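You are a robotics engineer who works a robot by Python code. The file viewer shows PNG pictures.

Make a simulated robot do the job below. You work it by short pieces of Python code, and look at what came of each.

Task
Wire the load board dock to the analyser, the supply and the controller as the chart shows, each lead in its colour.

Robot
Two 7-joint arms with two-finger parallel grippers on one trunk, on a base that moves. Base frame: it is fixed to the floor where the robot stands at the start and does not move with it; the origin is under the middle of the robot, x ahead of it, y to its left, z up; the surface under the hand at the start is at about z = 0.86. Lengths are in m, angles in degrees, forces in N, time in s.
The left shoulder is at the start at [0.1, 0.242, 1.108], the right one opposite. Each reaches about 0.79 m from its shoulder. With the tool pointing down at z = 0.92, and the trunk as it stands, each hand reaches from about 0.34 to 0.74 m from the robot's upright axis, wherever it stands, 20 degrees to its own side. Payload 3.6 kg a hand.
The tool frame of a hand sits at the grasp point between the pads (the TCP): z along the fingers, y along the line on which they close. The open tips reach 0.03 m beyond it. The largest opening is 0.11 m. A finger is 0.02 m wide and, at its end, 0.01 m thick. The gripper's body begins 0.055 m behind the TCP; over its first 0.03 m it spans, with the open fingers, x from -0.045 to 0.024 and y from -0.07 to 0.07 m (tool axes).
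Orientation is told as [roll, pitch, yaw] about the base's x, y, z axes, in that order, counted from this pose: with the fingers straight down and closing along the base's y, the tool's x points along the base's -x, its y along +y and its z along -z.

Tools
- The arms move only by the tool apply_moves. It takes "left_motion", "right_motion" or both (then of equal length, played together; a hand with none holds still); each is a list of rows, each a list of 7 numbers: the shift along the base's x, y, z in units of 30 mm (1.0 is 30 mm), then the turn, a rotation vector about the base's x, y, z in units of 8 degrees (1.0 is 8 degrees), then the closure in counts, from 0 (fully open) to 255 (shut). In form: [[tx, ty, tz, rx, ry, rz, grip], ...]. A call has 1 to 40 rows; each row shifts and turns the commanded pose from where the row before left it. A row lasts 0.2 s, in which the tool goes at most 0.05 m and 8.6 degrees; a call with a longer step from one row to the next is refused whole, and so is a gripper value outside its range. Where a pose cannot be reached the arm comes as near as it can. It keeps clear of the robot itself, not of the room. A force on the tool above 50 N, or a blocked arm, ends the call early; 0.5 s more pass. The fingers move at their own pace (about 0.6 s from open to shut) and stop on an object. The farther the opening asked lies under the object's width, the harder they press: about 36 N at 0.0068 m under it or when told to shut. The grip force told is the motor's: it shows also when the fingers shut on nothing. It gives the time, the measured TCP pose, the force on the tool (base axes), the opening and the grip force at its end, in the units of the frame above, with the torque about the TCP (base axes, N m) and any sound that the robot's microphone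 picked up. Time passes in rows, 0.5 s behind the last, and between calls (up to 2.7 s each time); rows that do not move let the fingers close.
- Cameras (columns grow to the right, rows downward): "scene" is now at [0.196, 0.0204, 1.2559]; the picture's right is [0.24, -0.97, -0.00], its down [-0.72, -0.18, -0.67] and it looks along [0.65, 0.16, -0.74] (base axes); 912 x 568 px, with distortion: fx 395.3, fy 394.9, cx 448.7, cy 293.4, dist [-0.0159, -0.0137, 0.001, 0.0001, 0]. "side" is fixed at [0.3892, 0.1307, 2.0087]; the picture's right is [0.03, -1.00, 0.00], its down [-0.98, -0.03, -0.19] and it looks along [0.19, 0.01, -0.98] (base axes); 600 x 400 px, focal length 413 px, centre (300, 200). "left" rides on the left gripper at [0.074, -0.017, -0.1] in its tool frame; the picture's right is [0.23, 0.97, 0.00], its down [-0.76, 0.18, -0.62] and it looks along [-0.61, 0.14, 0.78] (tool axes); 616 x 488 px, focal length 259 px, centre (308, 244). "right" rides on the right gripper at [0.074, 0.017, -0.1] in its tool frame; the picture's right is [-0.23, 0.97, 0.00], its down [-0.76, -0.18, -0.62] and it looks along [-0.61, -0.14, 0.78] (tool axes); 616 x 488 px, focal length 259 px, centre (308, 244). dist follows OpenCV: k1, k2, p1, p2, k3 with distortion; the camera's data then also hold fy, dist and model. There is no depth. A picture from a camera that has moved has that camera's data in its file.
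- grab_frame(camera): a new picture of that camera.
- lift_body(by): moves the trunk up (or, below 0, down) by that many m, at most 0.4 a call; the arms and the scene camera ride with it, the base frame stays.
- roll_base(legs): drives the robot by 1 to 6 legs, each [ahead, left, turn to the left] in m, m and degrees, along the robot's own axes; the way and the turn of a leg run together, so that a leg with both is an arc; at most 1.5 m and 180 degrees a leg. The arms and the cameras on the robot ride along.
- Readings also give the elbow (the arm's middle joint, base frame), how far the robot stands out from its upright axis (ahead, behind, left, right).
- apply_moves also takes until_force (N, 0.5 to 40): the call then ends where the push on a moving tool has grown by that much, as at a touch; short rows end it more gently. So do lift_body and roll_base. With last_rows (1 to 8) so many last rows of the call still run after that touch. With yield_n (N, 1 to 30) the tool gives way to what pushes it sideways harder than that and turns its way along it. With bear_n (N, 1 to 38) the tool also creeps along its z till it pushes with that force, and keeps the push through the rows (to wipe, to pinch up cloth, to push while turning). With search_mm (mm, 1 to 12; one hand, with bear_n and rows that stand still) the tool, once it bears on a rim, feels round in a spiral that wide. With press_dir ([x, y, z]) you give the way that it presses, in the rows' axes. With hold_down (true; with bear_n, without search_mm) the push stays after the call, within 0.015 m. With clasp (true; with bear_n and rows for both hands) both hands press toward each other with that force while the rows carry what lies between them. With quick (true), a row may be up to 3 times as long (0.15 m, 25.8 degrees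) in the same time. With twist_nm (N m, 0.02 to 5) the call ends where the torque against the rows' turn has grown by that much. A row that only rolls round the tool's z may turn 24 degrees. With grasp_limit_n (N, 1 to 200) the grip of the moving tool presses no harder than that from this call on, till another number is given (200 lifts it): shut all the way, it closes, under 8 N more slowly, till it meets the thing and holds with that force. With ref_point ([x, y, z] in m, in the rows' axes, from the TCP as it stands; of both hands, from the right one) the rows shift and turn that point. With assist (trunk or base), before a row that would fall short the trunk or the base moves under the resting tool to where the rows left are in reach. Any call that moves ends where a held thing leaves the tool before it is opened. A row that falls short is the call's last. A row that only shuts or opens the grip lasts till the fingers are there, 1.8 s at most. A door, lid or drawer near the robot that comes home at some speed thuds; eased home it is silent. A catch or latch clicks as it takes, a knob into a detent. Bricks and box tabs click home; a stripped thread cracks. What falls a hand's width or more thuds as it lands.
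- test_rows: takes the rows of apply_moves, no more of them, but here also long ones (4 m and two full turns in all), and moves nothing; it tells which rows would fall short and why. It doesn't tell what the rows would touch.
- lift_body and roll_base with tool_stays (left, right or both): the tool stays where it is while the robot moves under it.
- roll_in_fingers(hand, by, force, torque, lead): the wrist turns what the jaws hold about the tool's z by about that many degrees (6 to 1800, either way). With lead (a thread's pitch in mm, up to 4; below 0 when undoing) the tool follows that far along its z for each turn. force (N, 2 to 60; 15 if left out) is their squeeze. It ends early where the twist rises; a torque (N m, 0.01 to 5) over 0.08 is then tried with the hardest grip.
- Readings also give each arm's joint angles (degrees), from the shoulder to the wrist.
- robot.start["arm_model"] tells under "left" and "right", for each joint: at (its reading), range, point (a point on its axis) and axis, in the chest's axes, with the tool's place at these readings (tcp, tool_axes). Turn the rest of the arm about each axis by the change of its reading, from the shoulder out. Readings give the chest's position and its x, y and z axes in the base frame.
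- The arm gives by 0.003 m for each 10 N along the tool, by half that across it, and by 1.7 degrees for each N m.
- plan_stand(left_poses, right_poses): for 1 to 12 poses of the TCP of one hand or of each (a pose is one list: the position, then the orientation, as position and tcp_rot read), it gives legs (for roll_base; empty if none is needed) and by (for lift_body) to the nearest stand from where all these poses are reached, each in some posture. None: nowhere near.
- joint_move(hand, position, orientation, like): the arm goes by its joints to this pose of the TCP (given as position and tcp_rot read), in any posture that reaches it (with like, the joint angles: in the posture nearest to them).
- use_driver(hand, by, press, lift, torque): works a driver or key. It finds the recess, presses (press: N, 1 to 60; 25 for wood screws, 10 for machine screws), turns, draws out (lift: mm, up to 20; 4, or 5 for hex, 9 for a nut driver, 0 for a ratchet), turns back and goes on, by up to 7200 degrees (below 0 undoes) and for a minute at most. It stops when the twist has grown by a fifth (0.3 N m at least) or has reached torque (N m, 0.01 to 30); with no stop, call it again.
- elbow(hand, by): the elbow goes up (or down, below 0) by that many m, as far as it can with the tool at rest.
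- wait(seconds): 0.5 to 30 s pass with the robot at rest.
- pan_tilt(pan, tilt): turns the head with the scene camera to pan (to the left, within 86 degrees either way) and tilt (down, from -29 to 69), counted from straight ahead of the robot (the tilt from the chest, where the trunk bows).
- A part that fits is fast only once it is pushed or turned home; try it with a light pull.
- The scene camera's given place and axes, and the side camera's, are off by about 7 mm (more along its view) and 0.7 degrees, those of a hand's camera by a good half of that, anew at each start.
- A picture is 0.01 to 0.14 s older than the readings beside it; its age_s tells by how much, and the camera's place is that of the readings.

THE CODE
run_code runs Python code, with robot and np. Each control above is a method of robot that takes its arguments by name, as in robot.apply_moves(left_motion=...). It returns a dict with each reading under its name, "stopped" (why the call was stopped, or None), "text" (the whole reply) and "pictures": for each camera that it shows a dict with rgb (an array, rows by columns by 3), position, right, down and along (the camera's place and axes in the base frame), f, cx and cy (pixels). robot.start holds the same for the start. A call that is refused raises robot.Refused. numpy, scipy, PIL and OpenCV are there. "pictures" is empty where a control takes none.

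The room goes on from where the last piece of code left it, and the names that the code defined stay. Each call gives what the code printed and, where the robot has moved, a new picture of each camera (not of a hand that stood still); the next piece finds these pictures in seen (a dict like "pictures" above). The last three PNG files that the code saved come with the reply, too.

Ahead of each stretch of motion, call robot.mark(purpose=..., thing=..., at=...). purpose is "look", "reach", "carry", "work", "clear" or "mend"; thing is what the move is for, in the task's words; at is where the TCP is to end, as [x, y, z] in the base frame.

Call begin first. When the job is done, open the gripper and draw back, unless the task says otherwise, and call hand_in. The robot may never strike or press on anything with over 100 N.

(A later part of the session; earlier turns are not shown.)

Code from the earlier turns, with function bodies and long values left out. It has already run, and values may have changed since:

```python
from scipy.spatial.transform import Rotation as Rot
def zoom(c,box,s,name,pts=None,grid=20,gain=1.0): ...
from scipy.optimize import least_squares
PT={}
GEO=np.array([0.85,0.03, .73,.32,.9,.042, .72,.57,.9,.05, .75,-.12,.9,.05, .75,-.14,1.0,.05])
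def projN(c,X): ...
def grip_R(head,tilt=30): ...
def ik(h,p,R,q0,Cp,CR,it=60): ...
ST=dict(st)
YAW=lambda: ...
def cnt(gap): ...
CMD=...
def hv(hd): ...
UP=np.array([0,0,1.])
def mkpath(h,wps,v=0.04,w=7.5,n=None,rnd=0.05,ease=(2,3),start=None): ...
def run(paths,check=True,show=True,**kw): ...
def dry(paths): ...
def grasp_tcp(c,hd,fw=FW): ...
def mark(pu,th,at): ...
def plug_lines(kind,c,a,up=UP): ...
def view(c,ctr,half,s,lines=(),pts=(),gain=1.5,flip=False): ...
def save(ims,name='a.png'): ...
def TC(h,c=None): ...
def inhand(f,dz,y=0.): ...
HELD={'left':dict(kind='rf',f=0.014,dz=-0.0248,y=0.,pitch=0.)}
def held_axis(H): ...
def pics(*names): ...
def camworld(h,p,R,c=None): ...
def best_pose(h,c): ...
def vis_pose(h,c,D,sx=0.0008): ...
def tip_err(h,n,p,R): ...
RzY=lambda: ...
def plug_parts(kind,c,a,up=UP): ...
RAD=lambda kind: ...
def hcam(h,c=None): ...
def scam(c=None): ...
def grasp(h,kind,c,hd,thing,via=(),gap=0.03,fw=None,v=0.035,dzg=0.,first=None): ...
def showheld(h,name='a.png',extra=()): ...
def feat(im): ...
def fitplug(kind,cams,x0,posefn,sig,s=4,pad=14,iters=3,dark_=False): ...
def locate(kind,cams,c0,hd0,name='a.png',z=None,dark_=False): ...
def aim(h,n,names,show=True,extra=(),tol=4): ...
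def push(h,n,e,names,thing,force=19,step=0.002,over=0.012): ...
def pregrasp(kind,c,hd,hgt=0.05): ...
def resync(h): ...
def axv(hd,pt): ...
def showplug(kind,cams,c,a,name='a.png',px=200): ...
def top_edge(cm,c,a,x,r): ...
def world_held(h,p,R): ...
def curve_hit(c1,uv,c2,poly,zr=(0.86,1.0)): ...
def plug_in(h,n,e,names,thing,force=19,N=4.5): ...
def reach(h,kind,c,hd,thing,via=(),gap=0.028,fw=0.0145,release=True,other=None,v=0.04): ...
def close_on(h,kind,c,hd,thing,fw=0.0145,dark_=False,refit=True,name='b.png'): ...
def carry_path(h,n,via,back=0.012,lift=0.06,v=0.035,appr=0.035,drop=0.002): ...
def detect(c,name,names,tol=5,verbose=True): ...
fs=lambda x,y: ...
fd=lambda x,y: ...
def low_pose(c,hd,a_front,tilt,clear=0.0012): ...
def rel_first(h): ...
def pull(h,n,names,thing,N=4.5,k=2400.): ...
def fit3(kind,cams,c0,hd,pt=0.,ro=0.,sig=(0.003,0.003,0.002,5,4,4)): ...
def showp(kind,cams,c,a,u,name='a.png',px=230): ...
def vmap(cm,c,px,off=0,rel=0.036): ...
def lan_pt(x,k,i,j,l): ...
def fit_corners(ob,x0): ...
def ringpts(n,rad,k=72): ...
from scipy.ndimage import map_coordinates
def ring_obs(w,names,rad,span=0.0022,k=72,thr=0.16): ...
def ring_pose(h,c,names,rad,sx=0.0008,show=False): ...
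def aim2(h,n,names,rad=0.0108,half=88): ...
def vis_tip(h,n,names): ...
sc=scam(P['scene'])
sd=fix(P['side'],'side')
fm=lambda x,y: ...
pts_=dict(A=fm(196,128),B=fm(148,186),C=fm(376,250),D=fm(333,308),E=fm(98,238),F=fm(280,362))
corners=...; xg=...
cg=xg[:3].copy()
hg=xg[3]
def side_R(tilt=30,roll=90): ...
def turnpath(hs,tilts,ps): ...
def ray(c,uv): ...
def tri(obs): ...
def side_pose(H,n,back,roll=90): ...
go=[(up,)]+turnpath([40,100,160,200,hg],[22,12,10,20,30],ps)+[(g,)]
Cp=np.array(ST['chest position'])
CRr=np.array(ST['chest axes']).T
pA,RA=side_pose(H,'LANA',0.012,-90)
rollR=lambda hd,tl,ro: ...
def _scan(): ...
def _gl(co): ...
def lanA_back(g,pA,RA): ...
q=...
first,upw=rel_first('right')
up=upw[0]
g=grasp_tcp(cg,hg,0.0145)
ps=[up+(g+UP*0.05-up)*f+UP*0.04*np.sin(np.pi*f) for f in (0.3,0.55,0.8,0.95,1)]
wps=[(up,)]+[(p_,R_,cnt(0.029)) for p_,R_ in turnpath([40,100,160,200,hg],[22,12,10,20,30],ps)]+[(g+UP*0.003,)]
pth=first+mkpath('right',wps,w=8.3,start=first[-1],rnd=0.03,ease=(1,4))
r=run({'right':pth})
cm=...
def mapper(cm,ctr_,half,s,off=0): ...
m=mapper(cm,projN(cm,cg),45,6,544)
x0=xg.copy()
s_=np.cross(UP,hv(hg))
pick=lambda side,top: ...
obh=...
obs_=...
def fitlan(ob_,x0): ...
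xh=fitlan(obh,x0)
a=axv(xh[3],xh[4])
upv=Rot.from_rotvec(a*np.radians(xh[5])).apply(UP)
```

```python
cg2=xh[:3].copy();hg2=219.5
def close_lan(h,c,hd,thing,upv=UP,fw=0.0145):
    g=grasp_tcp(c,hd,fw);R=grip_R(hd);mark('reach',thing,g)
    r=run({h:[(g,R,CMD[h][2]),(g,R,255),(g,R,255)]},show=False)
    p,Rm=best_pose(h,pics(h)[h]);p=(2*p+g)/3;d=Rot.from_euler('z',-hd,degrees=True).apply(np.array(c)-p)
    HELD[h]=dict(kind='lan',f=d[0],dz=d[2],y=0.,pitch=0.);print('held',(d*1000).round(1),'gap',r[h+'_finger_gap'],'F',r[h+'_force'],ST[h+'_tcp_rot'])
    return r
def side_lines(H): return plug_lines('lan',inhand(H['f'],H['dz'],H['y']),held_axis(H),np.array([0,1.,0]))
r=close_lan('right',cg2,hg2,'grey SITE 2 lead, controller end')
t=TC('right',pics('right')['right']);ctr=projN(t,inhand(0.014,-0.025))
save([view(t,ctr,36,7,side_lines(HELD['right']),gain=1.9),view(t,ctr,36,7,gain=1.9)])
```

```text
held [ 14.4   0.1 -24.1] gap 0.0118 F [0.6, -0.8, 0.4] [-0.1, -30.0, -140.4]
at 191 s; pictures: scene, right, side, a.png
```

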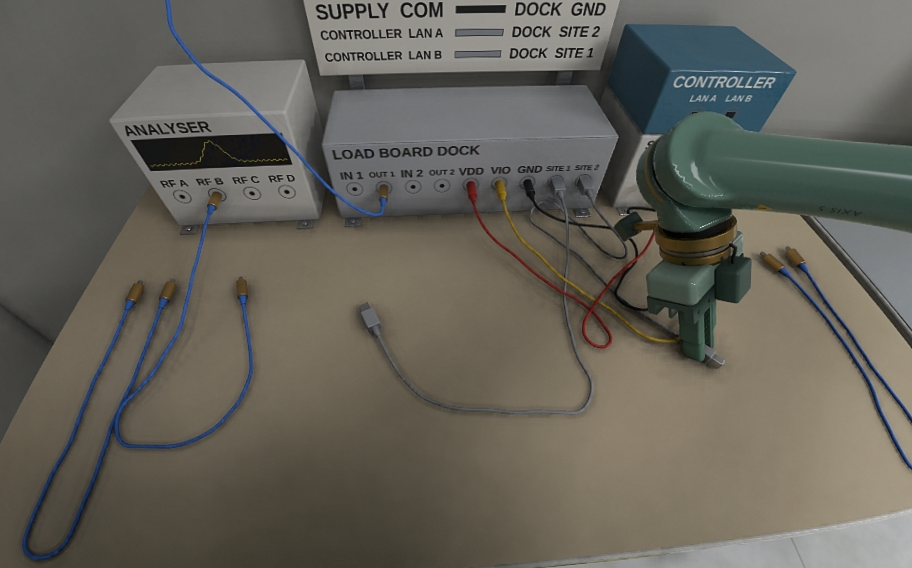

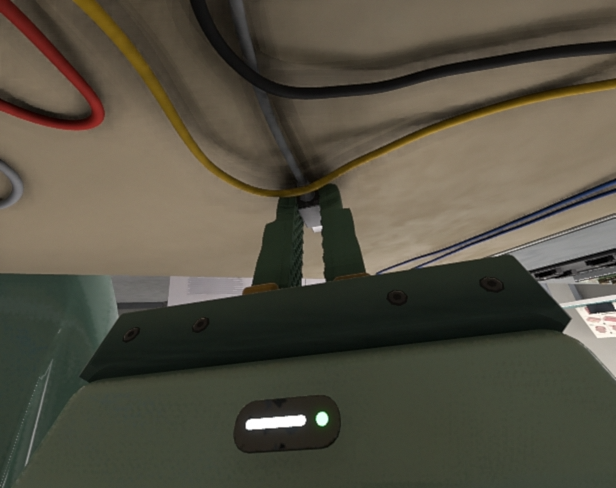

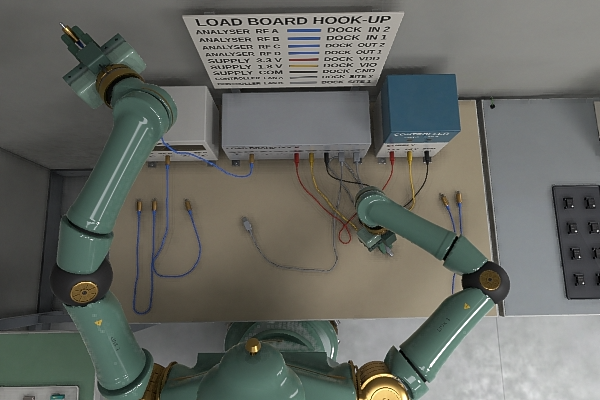

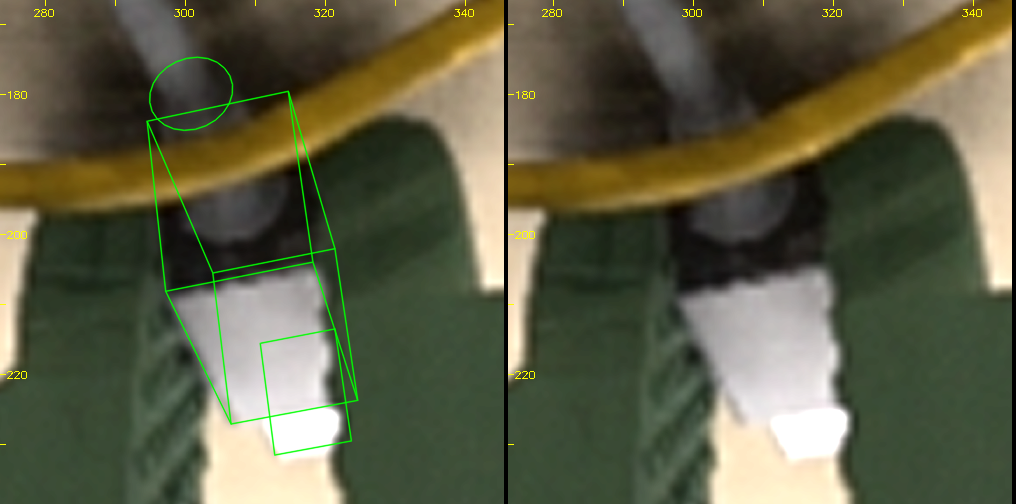

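```python
HELD['right']['dz']=-0.0237
pA,RA=side_pose(HELD['right'],'LANA',0.016,-90);g=CMD['right'][0]
wp=[(g+UP*0.07,)]+[(np.array(p_),rollR(*a_)) for p_,a_ in [((0.485,-0.10,1.0),(190,13,0)),((0.515,-0.10,1.025),(130,10,-8)),((0.55,-0.105,1.035),(75,22,-32)),((0.59,-0.11,1.03),(30,30,-62))]]+[(pA-hv(YAW())*0.04,RA),(pA,RA)]
full=mkpath('right',wp,w=8.2,v=0.035,rnd=0.04);print(len(full),dry({'right':full}))
k=15;print(full[k-1][0])
mark('carry','grey SITE 2 lead to LAN A',pA)
r=run({'right':full[:k]})
```

```text
35 every row is in reach
[ 0.5177 -0.1008  1.0243]
t 195.1 stopped: None
  > right joints allow a turn about the tool's z of: [240.0, -130.0]
  right [0.518, -0.1002, 1.0237] [-9.5, -9.9, 128.8] F [0.6, 0.6, -0.2] T [-0.02, 0.01, 0.01] gap 0.0117 gf 35.9 q [ 137   70 -112  113  145 -102  -53]
  meas-cmd right [ 0.3  0.6 -0.6] [-0.1   0.21  0.05]
at 195 s; pictures: scene, right, side
```

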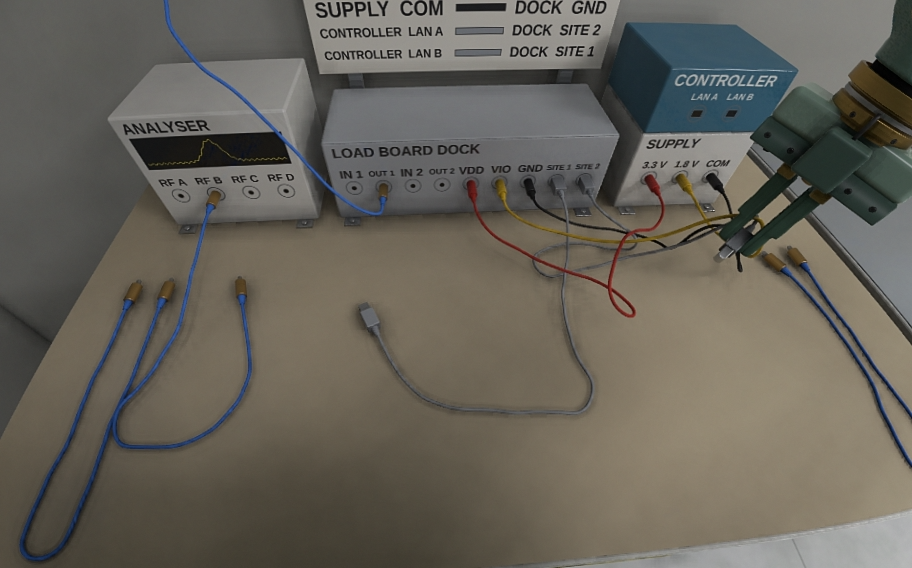

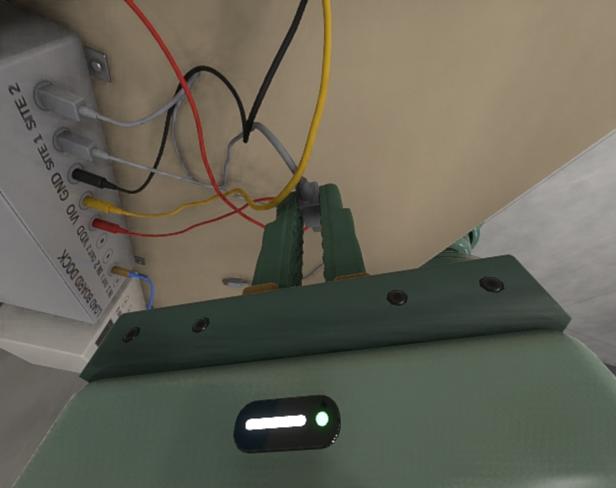

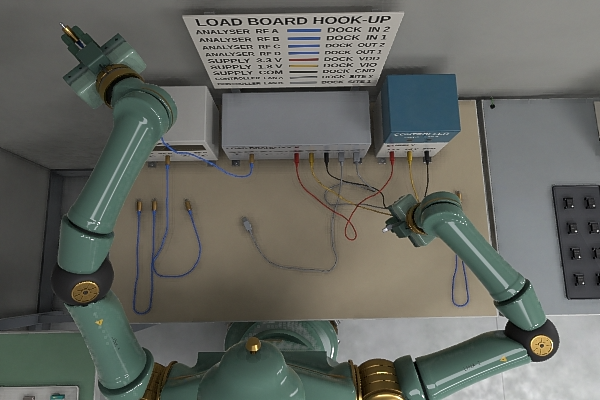

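```python
wp=[(np.array((0.46,-0.045,1.075)),rollR(128,28,-12)),(np.array((0.40,-0.01,1.12)),rollR(120,42,-20))]
pth=mkpath('right',wp,w=8,v=0.02,rnd=0.04);print(len(pth),dry({'right':pth}))
q=np.array(ST['right_joint angles']);Cp=np.array(ST['chest position']);CRr=np.array(ST['chest axes']).T
for p_,R_,_ in pth:
    q,er,mg,el=ik('right',p_,R_,q,Cp,CRr);print(p_.round(3),q.round(0),'%.3f'%er,el.round(2))
c=pics('right')['right'];zoom(c,(150,40,370,260),4,'a.png',gain=1.5)
```

```text
12 right hand would fall short: row 6, 7, 8, 9, 10 (row 6: joint 5 at its end (1 is at the shoulder); short by 0.006 m and 1.0 degrees; another posture of the arm reaches the last pose; with assist the robot looks for a place from which the rows are in reach)
[ 0.514 -0.097  1.028] [ 119.   72.  -89.  113.  147. -111.  -46.] 0.000 [ 0.29 -0.32  1.14]
[ 0.506 -0.09   1.034] [ 115.   72.  -84.  114.  150. -113.  -44.] 0.000 [ 0.29 -0.32  1.14]
[ 0.495 -0.079  1.044] [ 114.   72.  -82.  115.  154. -113.  -43.] 0.000 [ 0.29 -0.32  1.14]
[ 0.484 -0.068  1.054] [ 115.   72.  -81.  115.  158. -113.  -42.] 0.000 [ 0.29 -0.32  1.14]
[ 0.472 -0.057  1.064] [ 114.   72.  -79.  116.  162. -112.  -42.] 0.000 [ 0.29 -0.32  1.14]
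[ 0.46  -0.047  1.074] [ 114.   72.  -77.  117.  164. -111.  -41.] 0.008 [ 0.29 -0.32  1.14]
[ 0.447 -0.038  1.084] [ 111.   74.  -72.  119.  164. -109.  -40.] 0.018 [ 0.28 -0.33  1.13]
[ 0.434 -0.03   1.095] [ 106.   75.  -66.  122.  164. -106.  -39.] 0.025 [ 0.28 -0.33  1.13]
[ 0.42  -0.022  1.105] [ 100.   76.  -57.  124.  164. -104.  -38.] 0.032 [ 0.27 -0.33  1.12]
[ 0.41  -0.016  1.112] [  92.   77.  -48.  126.  164. -102.  -36.] 0.036 [ 0.27 -0.33  1.11]
[ 0.403 -0.012  1.117] [  85.   76.  -39.  128.  164. -101.  -34.] 0.037 [ 0.27 -0.33  1.1 ]
[ 0.4  -0.01  1.12] [  81.   75.  -33.  128.  164. -102.  -32.] 0.037 [ 0.27 -0.33  1.1 ]
at 195 s; pictures: scene, side, a.png
```

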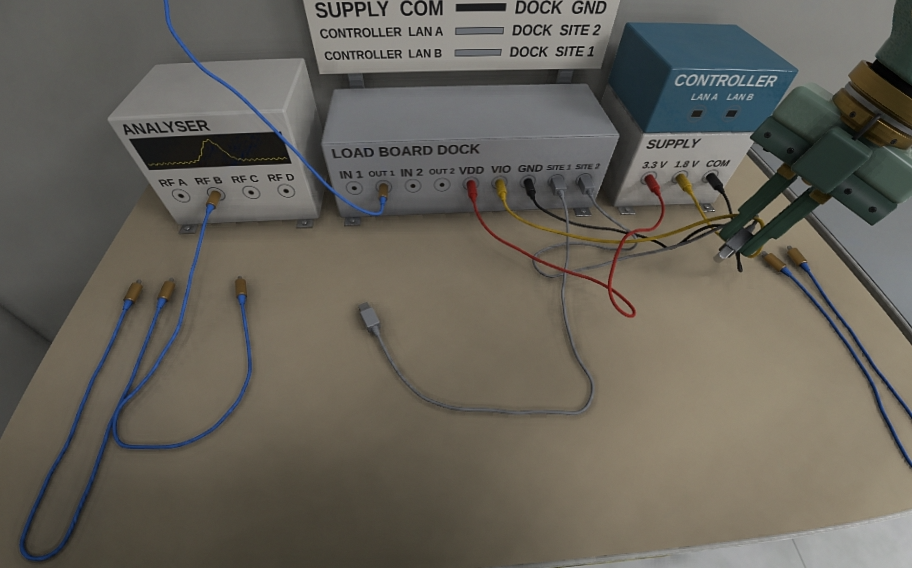

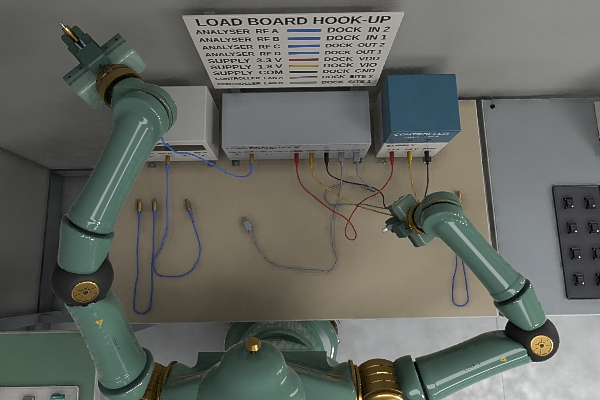

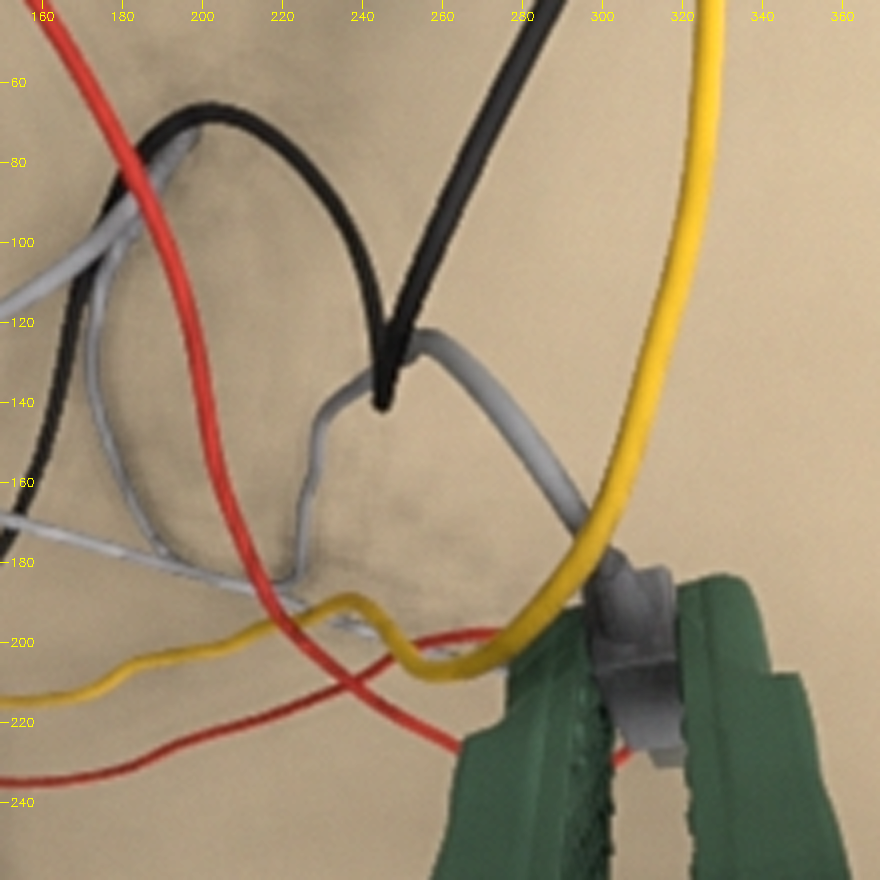

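```python
wp=[(np.array((0.46,-0.05,1.07)),rollR(130,20,-20)),(np.array((0.405,-0.015,1.11)),rollR(125,28,-34))]
pth=mkpath('right',wp,w=8,v=0.02,rnd=0.04);print(len(pth),dry({'right':pth}))
mark('mend','slide the yellow and black loops down the grey lead',pth[-1][0])
r=run({'right':pth},until_force=3)
```

```text
11 every row is in reach
t 202.3 stopped: None
  > right joints allow a turn about the tool's z of: [220.0, -120.0]
  right [0.4046, -0.0155, 1.109] [-37.3, -23.1, 141.7] F [-1.2, 0.5, -1.2] T [-0.03, 0.0, 0.0] gap 0.0117 gf 36.4 q [142  87 -97 136 156 -83 -54]
  meas-cmd right [-0.4 -0.5 -1. ] [0.07 0.2  0.17]
at 202 s; pictures: scene, right, side
```

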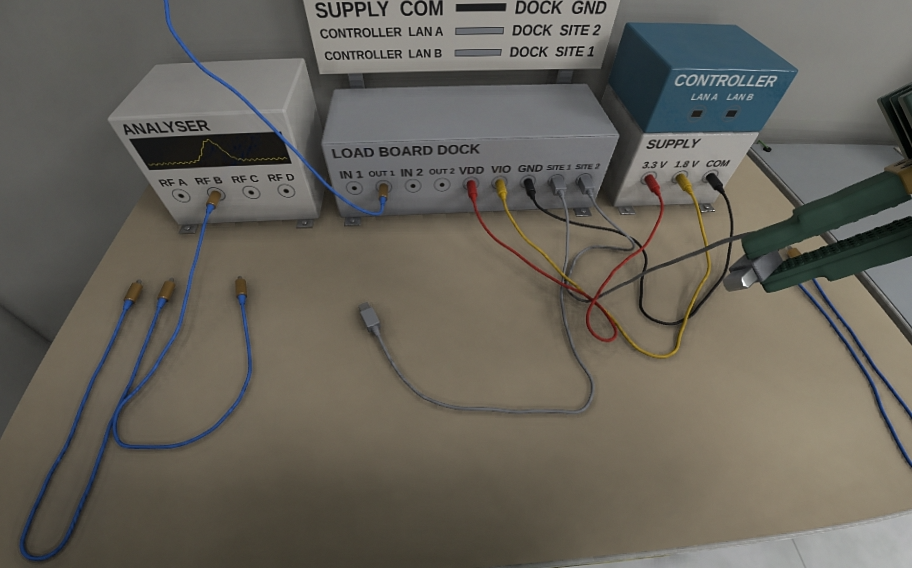

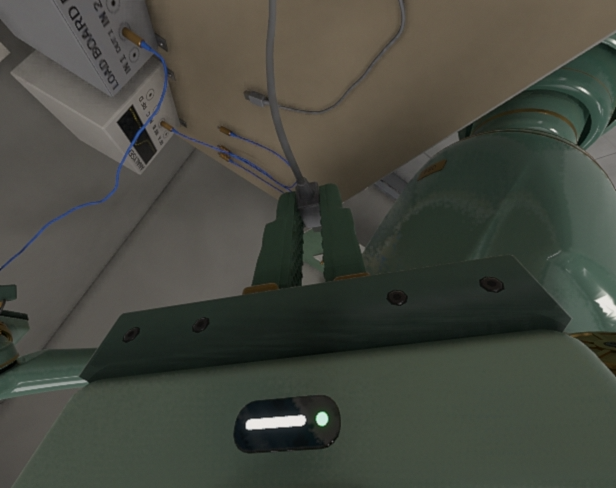

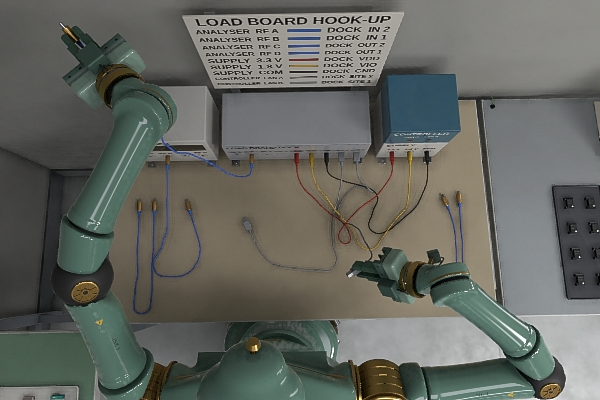

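```python
wp=[(np.array((0.48,-0.06,1.10)),rollR(75,28,-42)),(np.array((0.57,-0.10,1.06)),rollR(30,30,-64)),(pA-hv(YAW())*0.035+UP*0.004,RA),(pA,RA)]
pth=mkpath('right',wp,w=8,v=0.035,rnd=0.04);print(len(pth),dry({'right':pth}))
q=np.array(ST['right_joint angles']);zs=[]
for p_,R_,_ in pth:
    q,er,mg,el=ik('right',p_,R_,q,Cp,CRr);zs.append(el[2])
print(min(zs),q.round(0))
mark('carry','grey SITE 2 lead to LAN A',pA)
r=run({'right':pth});print(ST['right_elbow'])
c=pics('right')['right'];w=hcam('right',c);t=TC('right',c);ctr=projN(t,inhand(0.014,-0.025))
save([view(t,ctr+[0,15],44,6,side_lines(HELD['right']),gain=1.9),view(w,ctr+[0,0],132,2,pts=[PT[k] for k in ['LANA','LANB','V33','V18','COM']],gain=1.5)])
```

```text
21 right hand would fall short: row 7, 8, 9, 10, 11, 12, 13, 14, 15 (row 7: joint 4 at its end (1 is at the shoulder); short by 0.012 m and 8.0 degrees; another posture of the arm reaches the last pose; with assist the robot looks for a place from which the rows are in reach)
1.0979737604220587 [ 121.   27. -135.   99.   96. -151.  104.]
NOT RUN: right hand would fall short: row 7, 8, 9, 10, 11, 12, 13, 14, 15 (row 7: joint 4 at its end (1 is at the shoulder); short by 0.012 m and 8.0 degrees; another posture of the arm reaches the last pose; with assist the robot looks for a place from which the rows are in reach)
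[0.2094, -0.3503, 1.1367]
at 202 s; pictures: scene, side, a.png
```

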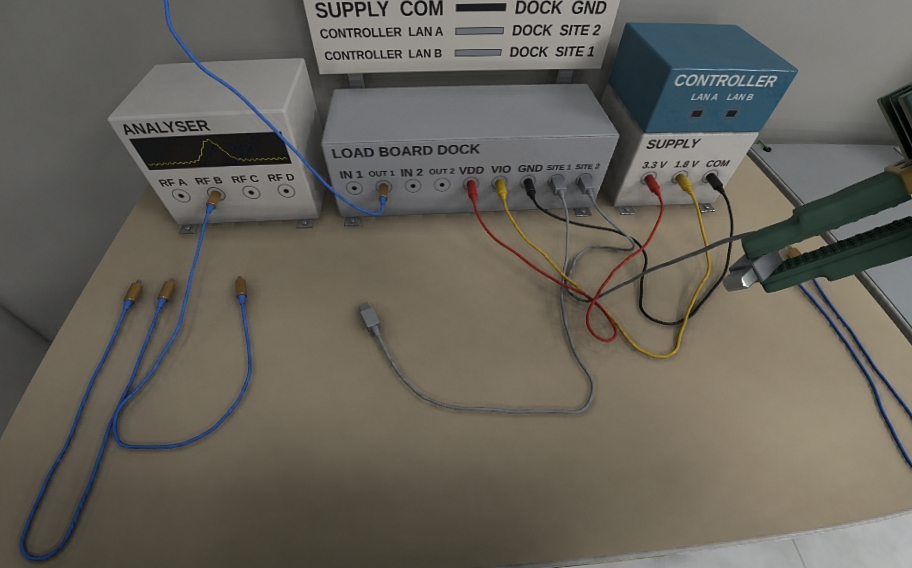

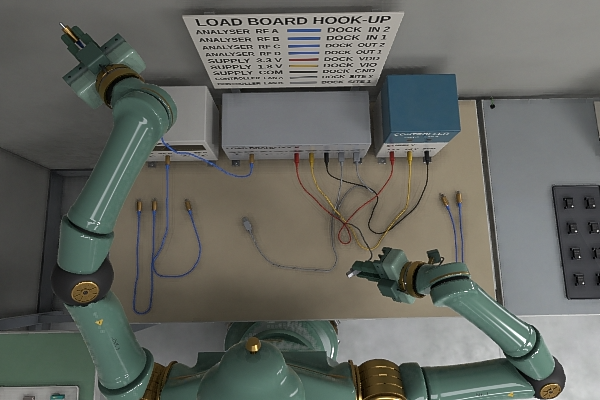

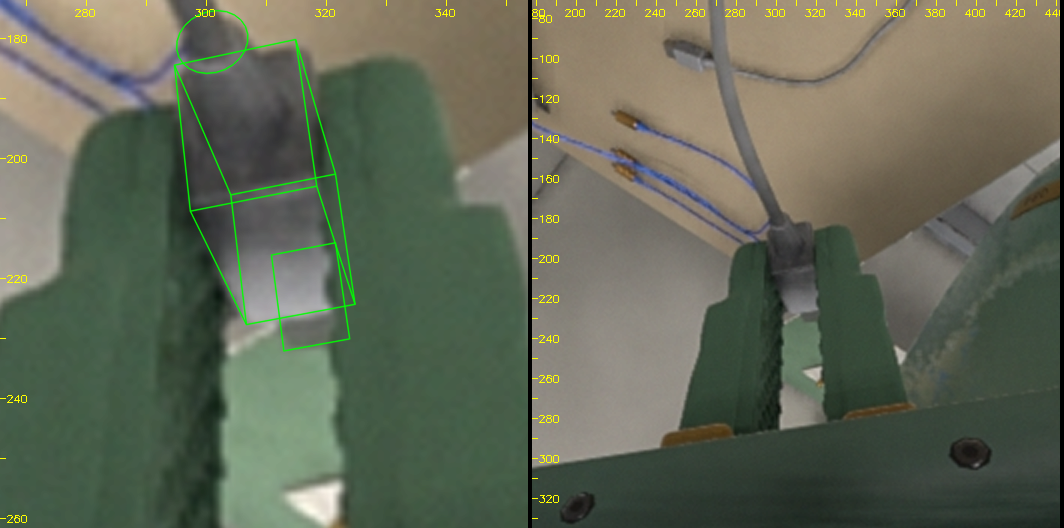

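```python
wp=[(np.array((0.49,-0.06,1.09)),rollR(95,20,-24)),(np.array((0.565,-0.10,1.06)),rollR(50,24,-34)),(np.array((0.612,-0.115,1.035)),rollR(18,30,-66)),(pA-hv(YAW())*0.028+UP*0.004,RA),(pA,RA)]
pth=mkpath('right',wp,w=8,v=0.035,rnd=0.04);print(len(pth),dry({'right':pth}))
q=np.array(ST['right_joint angles']);zs=[]
for p_,R_,_ in pth:
    q,er,mg,el=ik('right',p_,R_,q,Cp,CRr);zs.append(el[2])
print(min(zs),q.round(0))
mark('carry','grey SITE 2 lead to LAN A',pA)
r=run({'right':pth});print(ST['right_elbow'])
c=pics('right')['right'];w=hcam('right',c);t=TC('right',c);ctr=projN(t,inhand(0.014,-0.025))
save([view(t,ctr+[0,15],44,6,side_lines(HELD['right']),gain=1.9),view(w,ctr+[0,0],132,2,pts=[PT[k] for k in ['LANA','LANB','V33','V18','COM']],gain=1.5)])
```

```text
23 every row is in reach
1.1079436704021952 [ 121.   27. -135.   99.   96. -151.  104.]
t 207.3 stopped: None
  > right joints allow a turn about the tool's z of: [70.0, -280.0]
  right [0.6767, -0.1212, 1.0112] [-90.1, 0.1, 32.2] F [0.1, 0.3, -0.1] T [0.05, 0.06, 0.02] gap 0.0117 gf 36.2 q [ 123   25 -138  100   96 -148  104]
  meas-cmd right [-0.2 -2.3 -1.8] [-0.14  0.03 -0.03]
[0.4415, -0.1479, 1.1893]
at 207 s; pictures: scene, right, side, a.png
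```

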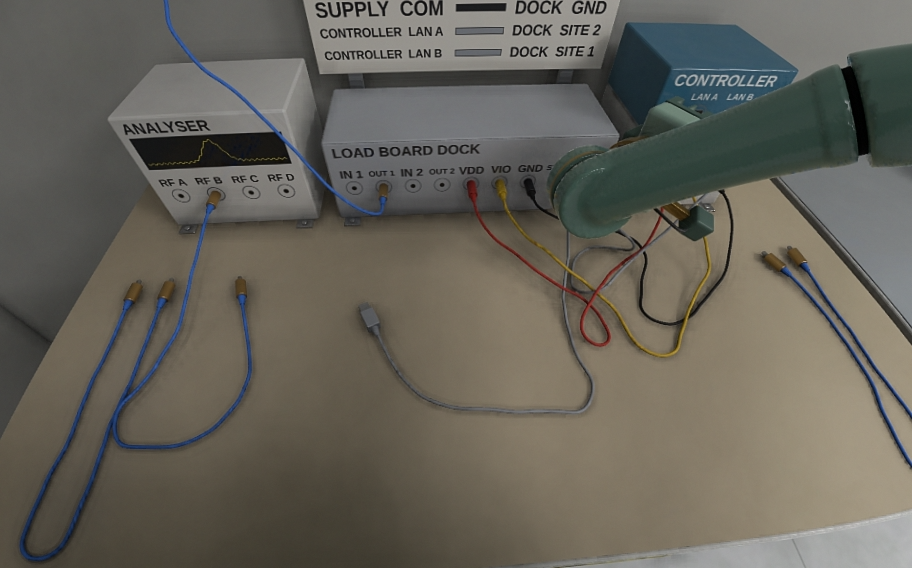

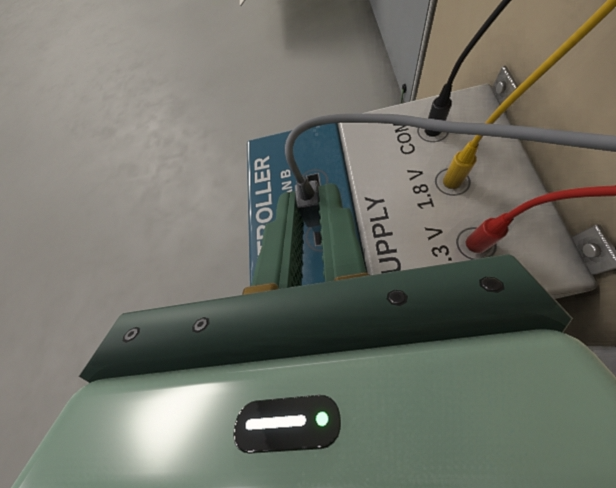

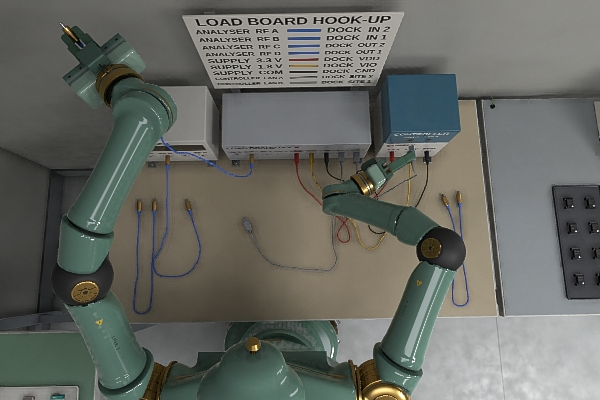

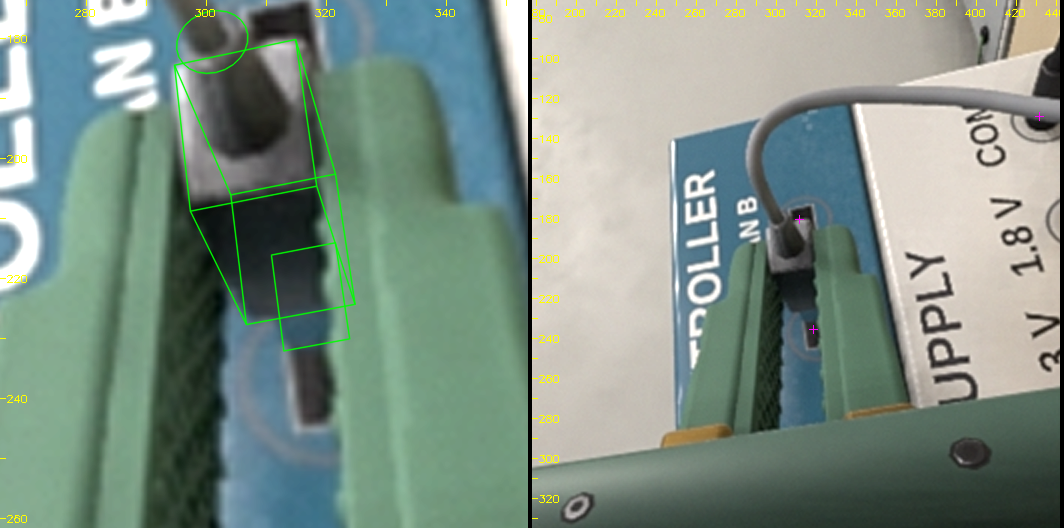

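```python
resync('right')
pv,Rv,dx,rs,ob_=ring_pose('right',c,['V33','V18','COM'],0.01088,show=True);print(dx*1000,tip_err('right','LANA',pv,Rv)*1000)
w=camworld('right',pv,Rv,c)
def rectpts(n,a_=0.0065,b_=0.0042):
    ey=RzY()[:,1];return np.array([PT[n]+i*a_*ey+j*b_*UP for i,j in[(1,1),(1,-1),(-1,-1),(-1,1),(1,1)]])
L_=[rectpts('LANA'),rectpts('LANB'),ringpts('LANA',0.0125),ringpts('LANB',0.0125)]
save([view(w,[313,208],46,9,L_,gain=2.2),view(w,[313,208],46,9,gain=2.6)])
```

```text
ring n {'V33': 31, 'V18': 34, 'COM': 29} rms mm 0.03 rad 0.01093
[-1.1442 -0.4455  1.6486] [-17.4941  -2.619   -0.3541]
at 208 s; pictures: a.png
```

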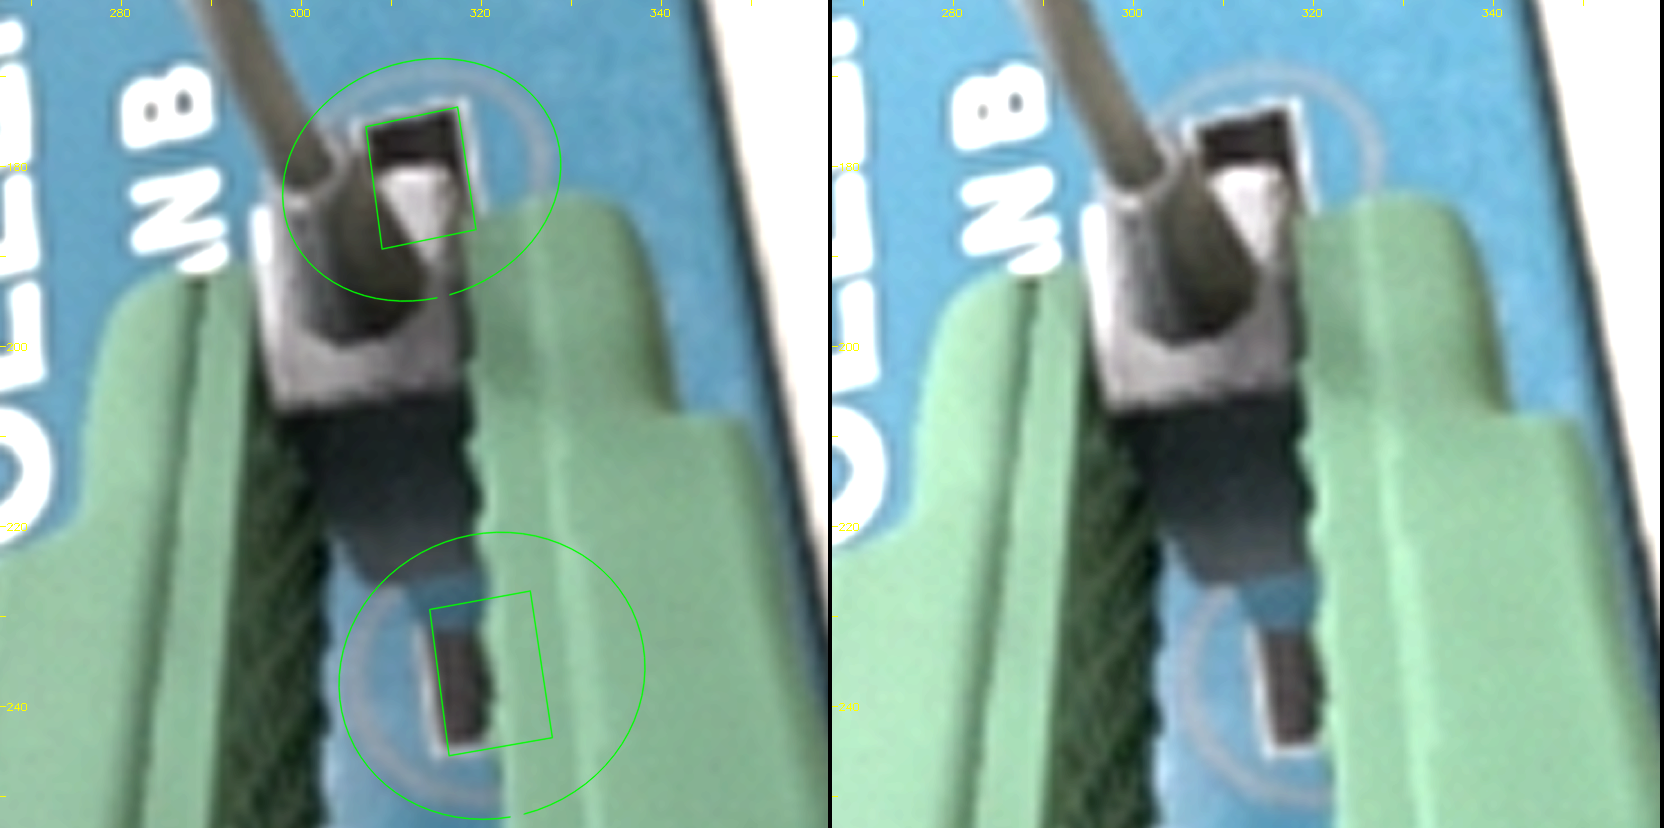

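```python
HELD['right']['dz']=-0.0241
def bright_ring(w,n,rad=0.01088,span=0.002):
    g_=w['rgb'].astype(float);im=g_[...,0]-0.5*g_[...,2];ey=RzY()[:,1];out=[]
    blue=(g_[...,2]-g_[...,0])
    for t_ in np.linspace(0,2*np.pi,90,endpoint=False):
        d=np.cos(t_)*ey+np.sin(t_)*UP;f=lambda r_:projN(w,PT[n]+(rad+np.atleast_1d(r_))[:,None]*d)
        S=lambda im_,r_:map_coordinates(im_,f(r_)[:,::-1].T,order=1,mode='nearest')
        rr=np.linspace(-span,span,41);v0=S(im,rr);va=S(im,rr-0.0016);vb=S(im,rr+0.0016);s_=v0-np.maximum(va,vb);i=s_.argmax()
        if s_[i]<5 or i in(0,40) or min(S(blue,rr[i]+np.array([-0.0018,0.0018])))<25: continue
        r2=rr[i]+np.linspace(-0.0015,0.0015,31);v=S(im,r2);wt=np.clip(v-np.linspace(v[0],v[-1],31),0,None)**2
        out.append((rad+(wt*r2).sum()/wt.sum())*np.array([np.cos(t_),np.sin(t_)]))
    return np.array(out)
def ring_off(w,ns,rad=0.01088):
    al=[]
    for n in ns:
        Q=bright_ring(w,n);al.append(Q)
        s=least_squares(lambda x:(np.linalg.norm(Q-x,axis=1)-rad)*1000,[0,0],x_scale=0.001,loss='cauchy',f_scale=0.2);print(n,len(Q),(s.x*1000).round(2),np.std(s.fun).round(2))
    Q=np.vstack(al);s=least_squares(lambda x:(np.linalg.norm(Q-x[:2],axis=1)-rad-x[2])*1000,[0,0,0],x_scale=0.001,loss='cauchy',f_scale=0.2);print('both',(s.x*1000).round(2));return s.x[:2]
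off=ring_off(w,['LANA','LANB'])
e=tip_err('right','LANA',pv,Rv)-np.r_[0,off];print(e*1000)
```

```text
LANA 14 [-0.32  0.26] 0.06
LANB 25 [-0.16  0.07] 0.06
both [-0.21  0.13  0.03]
[-17.4943  -2.8085  -0.483 ]
at 208 s; pictures: none, as the robot has not moved
```

```python
ey=RzY()[:,1]
PT['LANA']=PT['LANA']+ey*(-0.00028)+UP*0.0002;PT['LANB']=PT['LANB']+ey*(-0.00018)+UP*0.0001
e=tip_err('right','LANA',pv,Rv);p=CMD['right'][0]+RzY()@(np.array([-0.004,0,0])-e)
pth=mkpath('right',[(p,RA)],v=0.006,ease=(0,1));mark('carry','grey SITE 2 lead to LAN A',p)
r=run({'right':pth})
def lan_aim(h,n,refs,lines):
    c=pics(h)[h];pv,Rv,dx,rs,ob_=ring_pose(h,c,refs,0.01088,show=True);w=camworld(h,pv,Rv,c);e=tip_err(h,n,pv,Rv);print('e',(e*1000).round(2))
    t=TC(h,c);save([view(w,[313,208],46,7,[rectpts('LANA'),rectpts('LANB')],gain=2.2),view(t,[313,208],46,7,lines,gain=2.6)]);return e,w
e,w=lan_aim('right','LANA',['V33','V18','COM'],side_lines(HELD['right']))
try: ring_off(w,['LANA','LANB'])
except Exception as ex: print(ex)
```

```text
t 209.2 stopped: None
  > right joints allow a turn about the tool's z of: [70.0, -270.0]
  right [0.6896, -0.1147, 1.0141] [-90.0, 0.1, 32.3] F [0.3, 0.3, -0.4] T [0.02, -0.01, 0.01] gap 0.0117 gf 36.1 q [ 120   25 -134   96   93 -147  100]
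  meas-cmd right [-0.4  3.2  2.5] [-0.05  0.08  0.07]
ring n {'V33': 36, 'V18': 40, 'COM': 22} rms mm 0.03 rad 0.01089
e [-3.81  2.41  0.51]
LANA 2 [0.17 0.14] 0.0
LANB 52 [0.01 0.03] 0.07
both [ 0.02  0.02 -0.02]
at 209 s; pictures: scene, right, side, a.png
```

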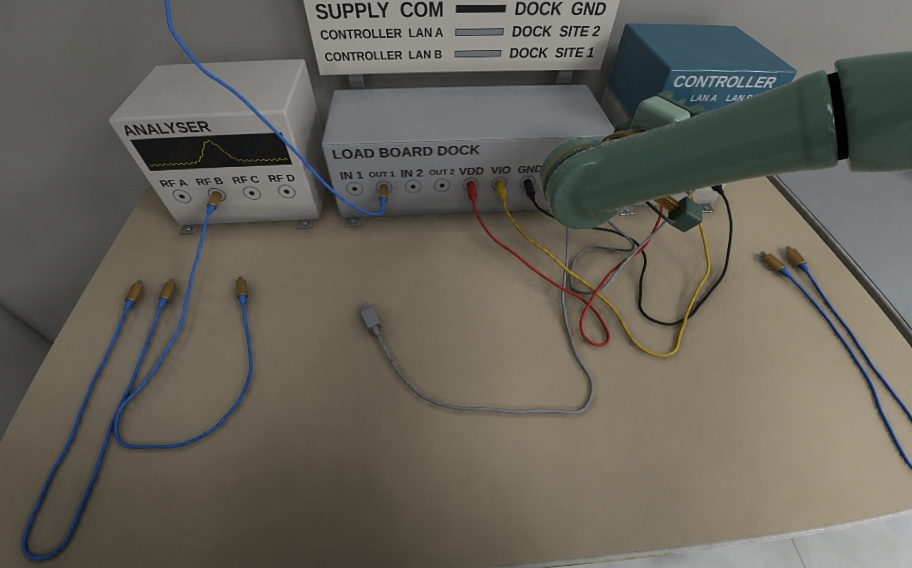

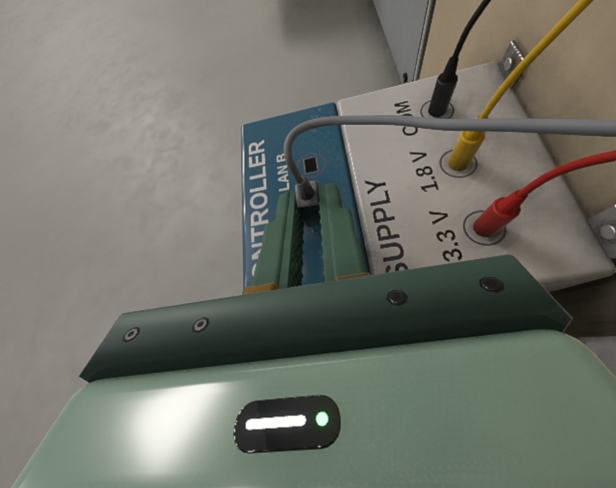

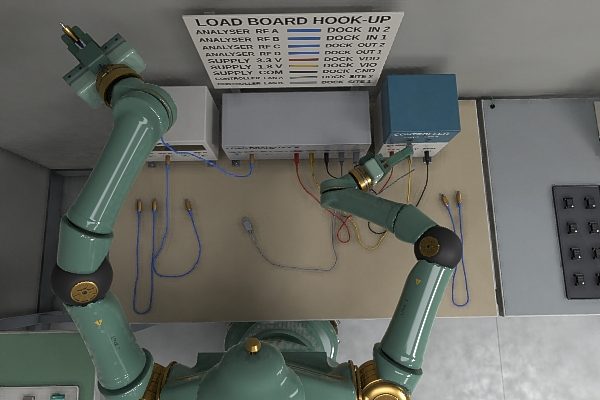

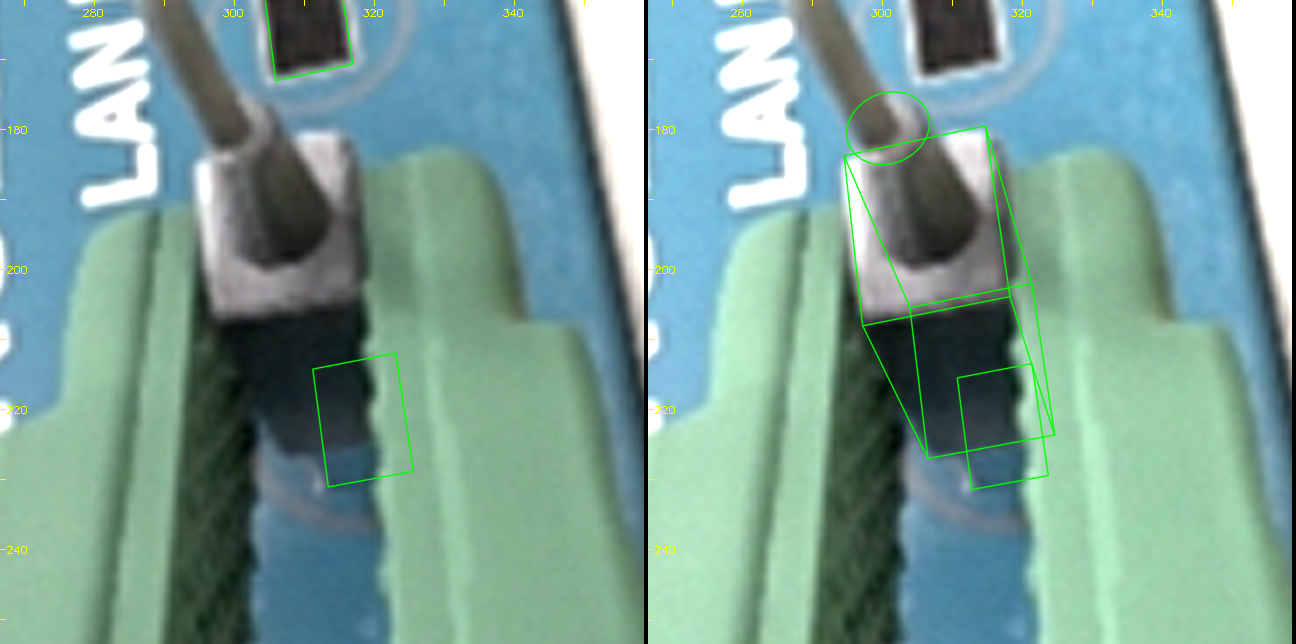

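```python
p=CMD['right'][0]+RzY()@np.array([0.0012,-0.0021,-0.0004])
p0=CMD['right'][0];mark('carry','grey SITE 2 lead to LAN A',p)
r=run({'right':[((p+p0)/2,RA,255),(p,RA,255)]})
e,w=lan_aim('right','LANA',['V33','V18','COM'],side_lines(HELD['right']))
```

```text
t 210.0 stopped: None
  > right joints allow a turn about the tool's z of: [70.0, -270.0]
  right [0.6911, -0.1178, 1.013] [-90.0, 0.1, 32.3] F [-0.5, -0.8, -0.5] T [0.02, 0.01, -0.03] gap 0.0117 gf 36.1 q [ 120   26 -134   95   92 -146   98]
  meas-cmd right [-0.2  2.1  1.8] [-0.05  0.08  0.07]
ring n {'V33': 39, 'V18': 38, 'COM': 31} rms mm 0.02 rad 0.01089
e [-2.41 -0.32  0.95]
at 210 s; pictures: scene, side, a.png
```

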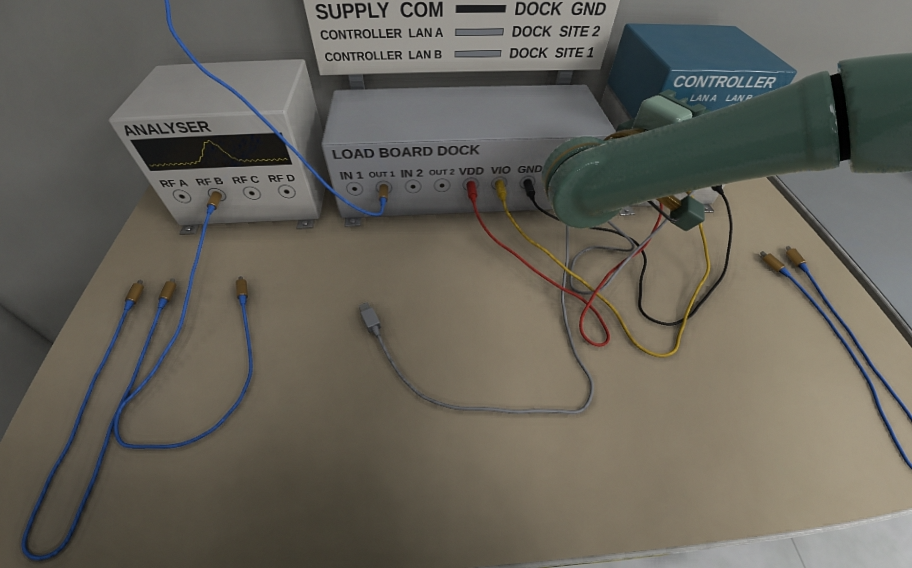

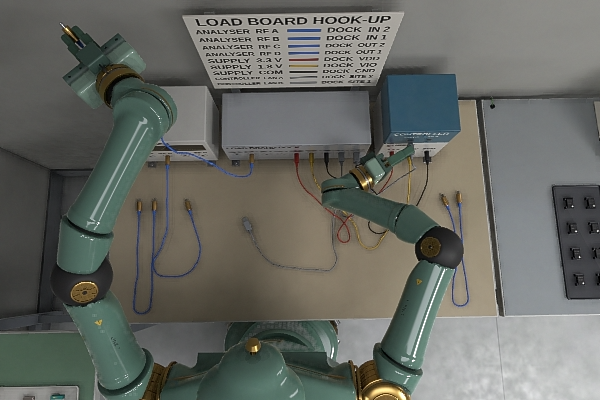

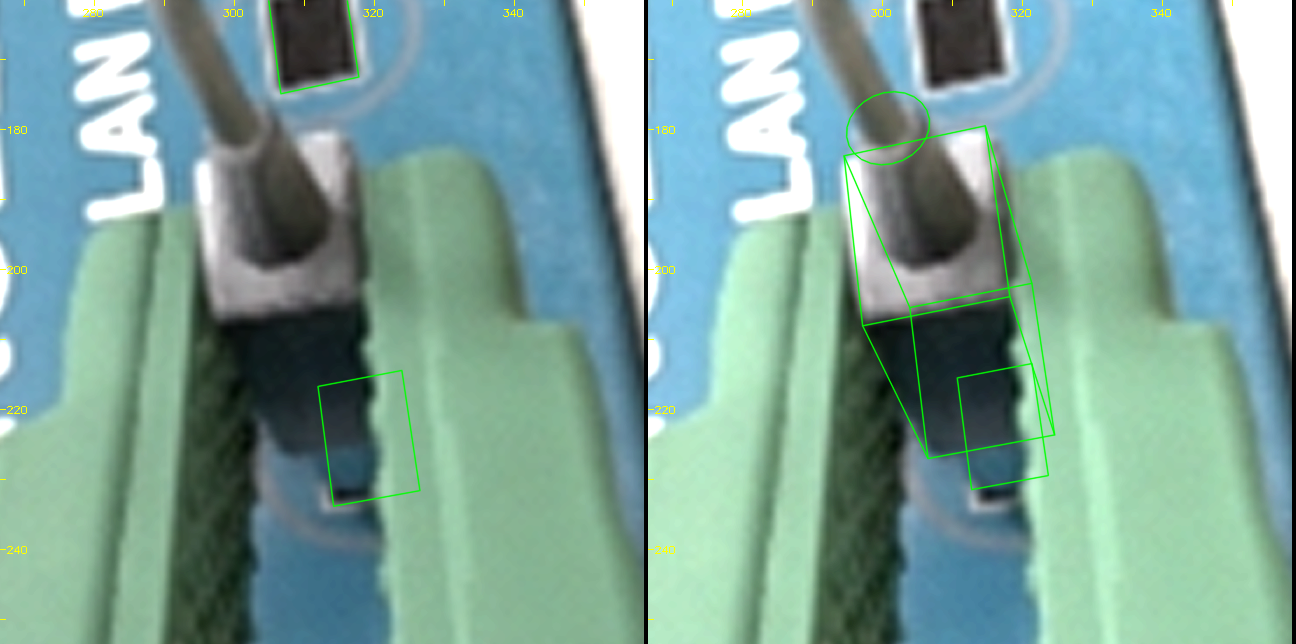

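```python
nm=['rings',0.01088,'V33','V18','COM']
ok=plug_in('right','LANA',e*np.array([1,0.8,0.85]),nm,'grey SITE 2 lead into LAN A');print(ok)
```

```text
push: stopped in row 13 (r of 16 ['heard: snap'] F [-12.9, 0.4, 4.1] T [-0.07, -0.16, -0.27] tip [10.99 -0.39  0.25] res 0.02 gap 0.0117
pull: [8.45, -0.96, 1.05] [] tip [11.   -0.29  0.12]
True
at 214 s; pictures: scene, right, side
```

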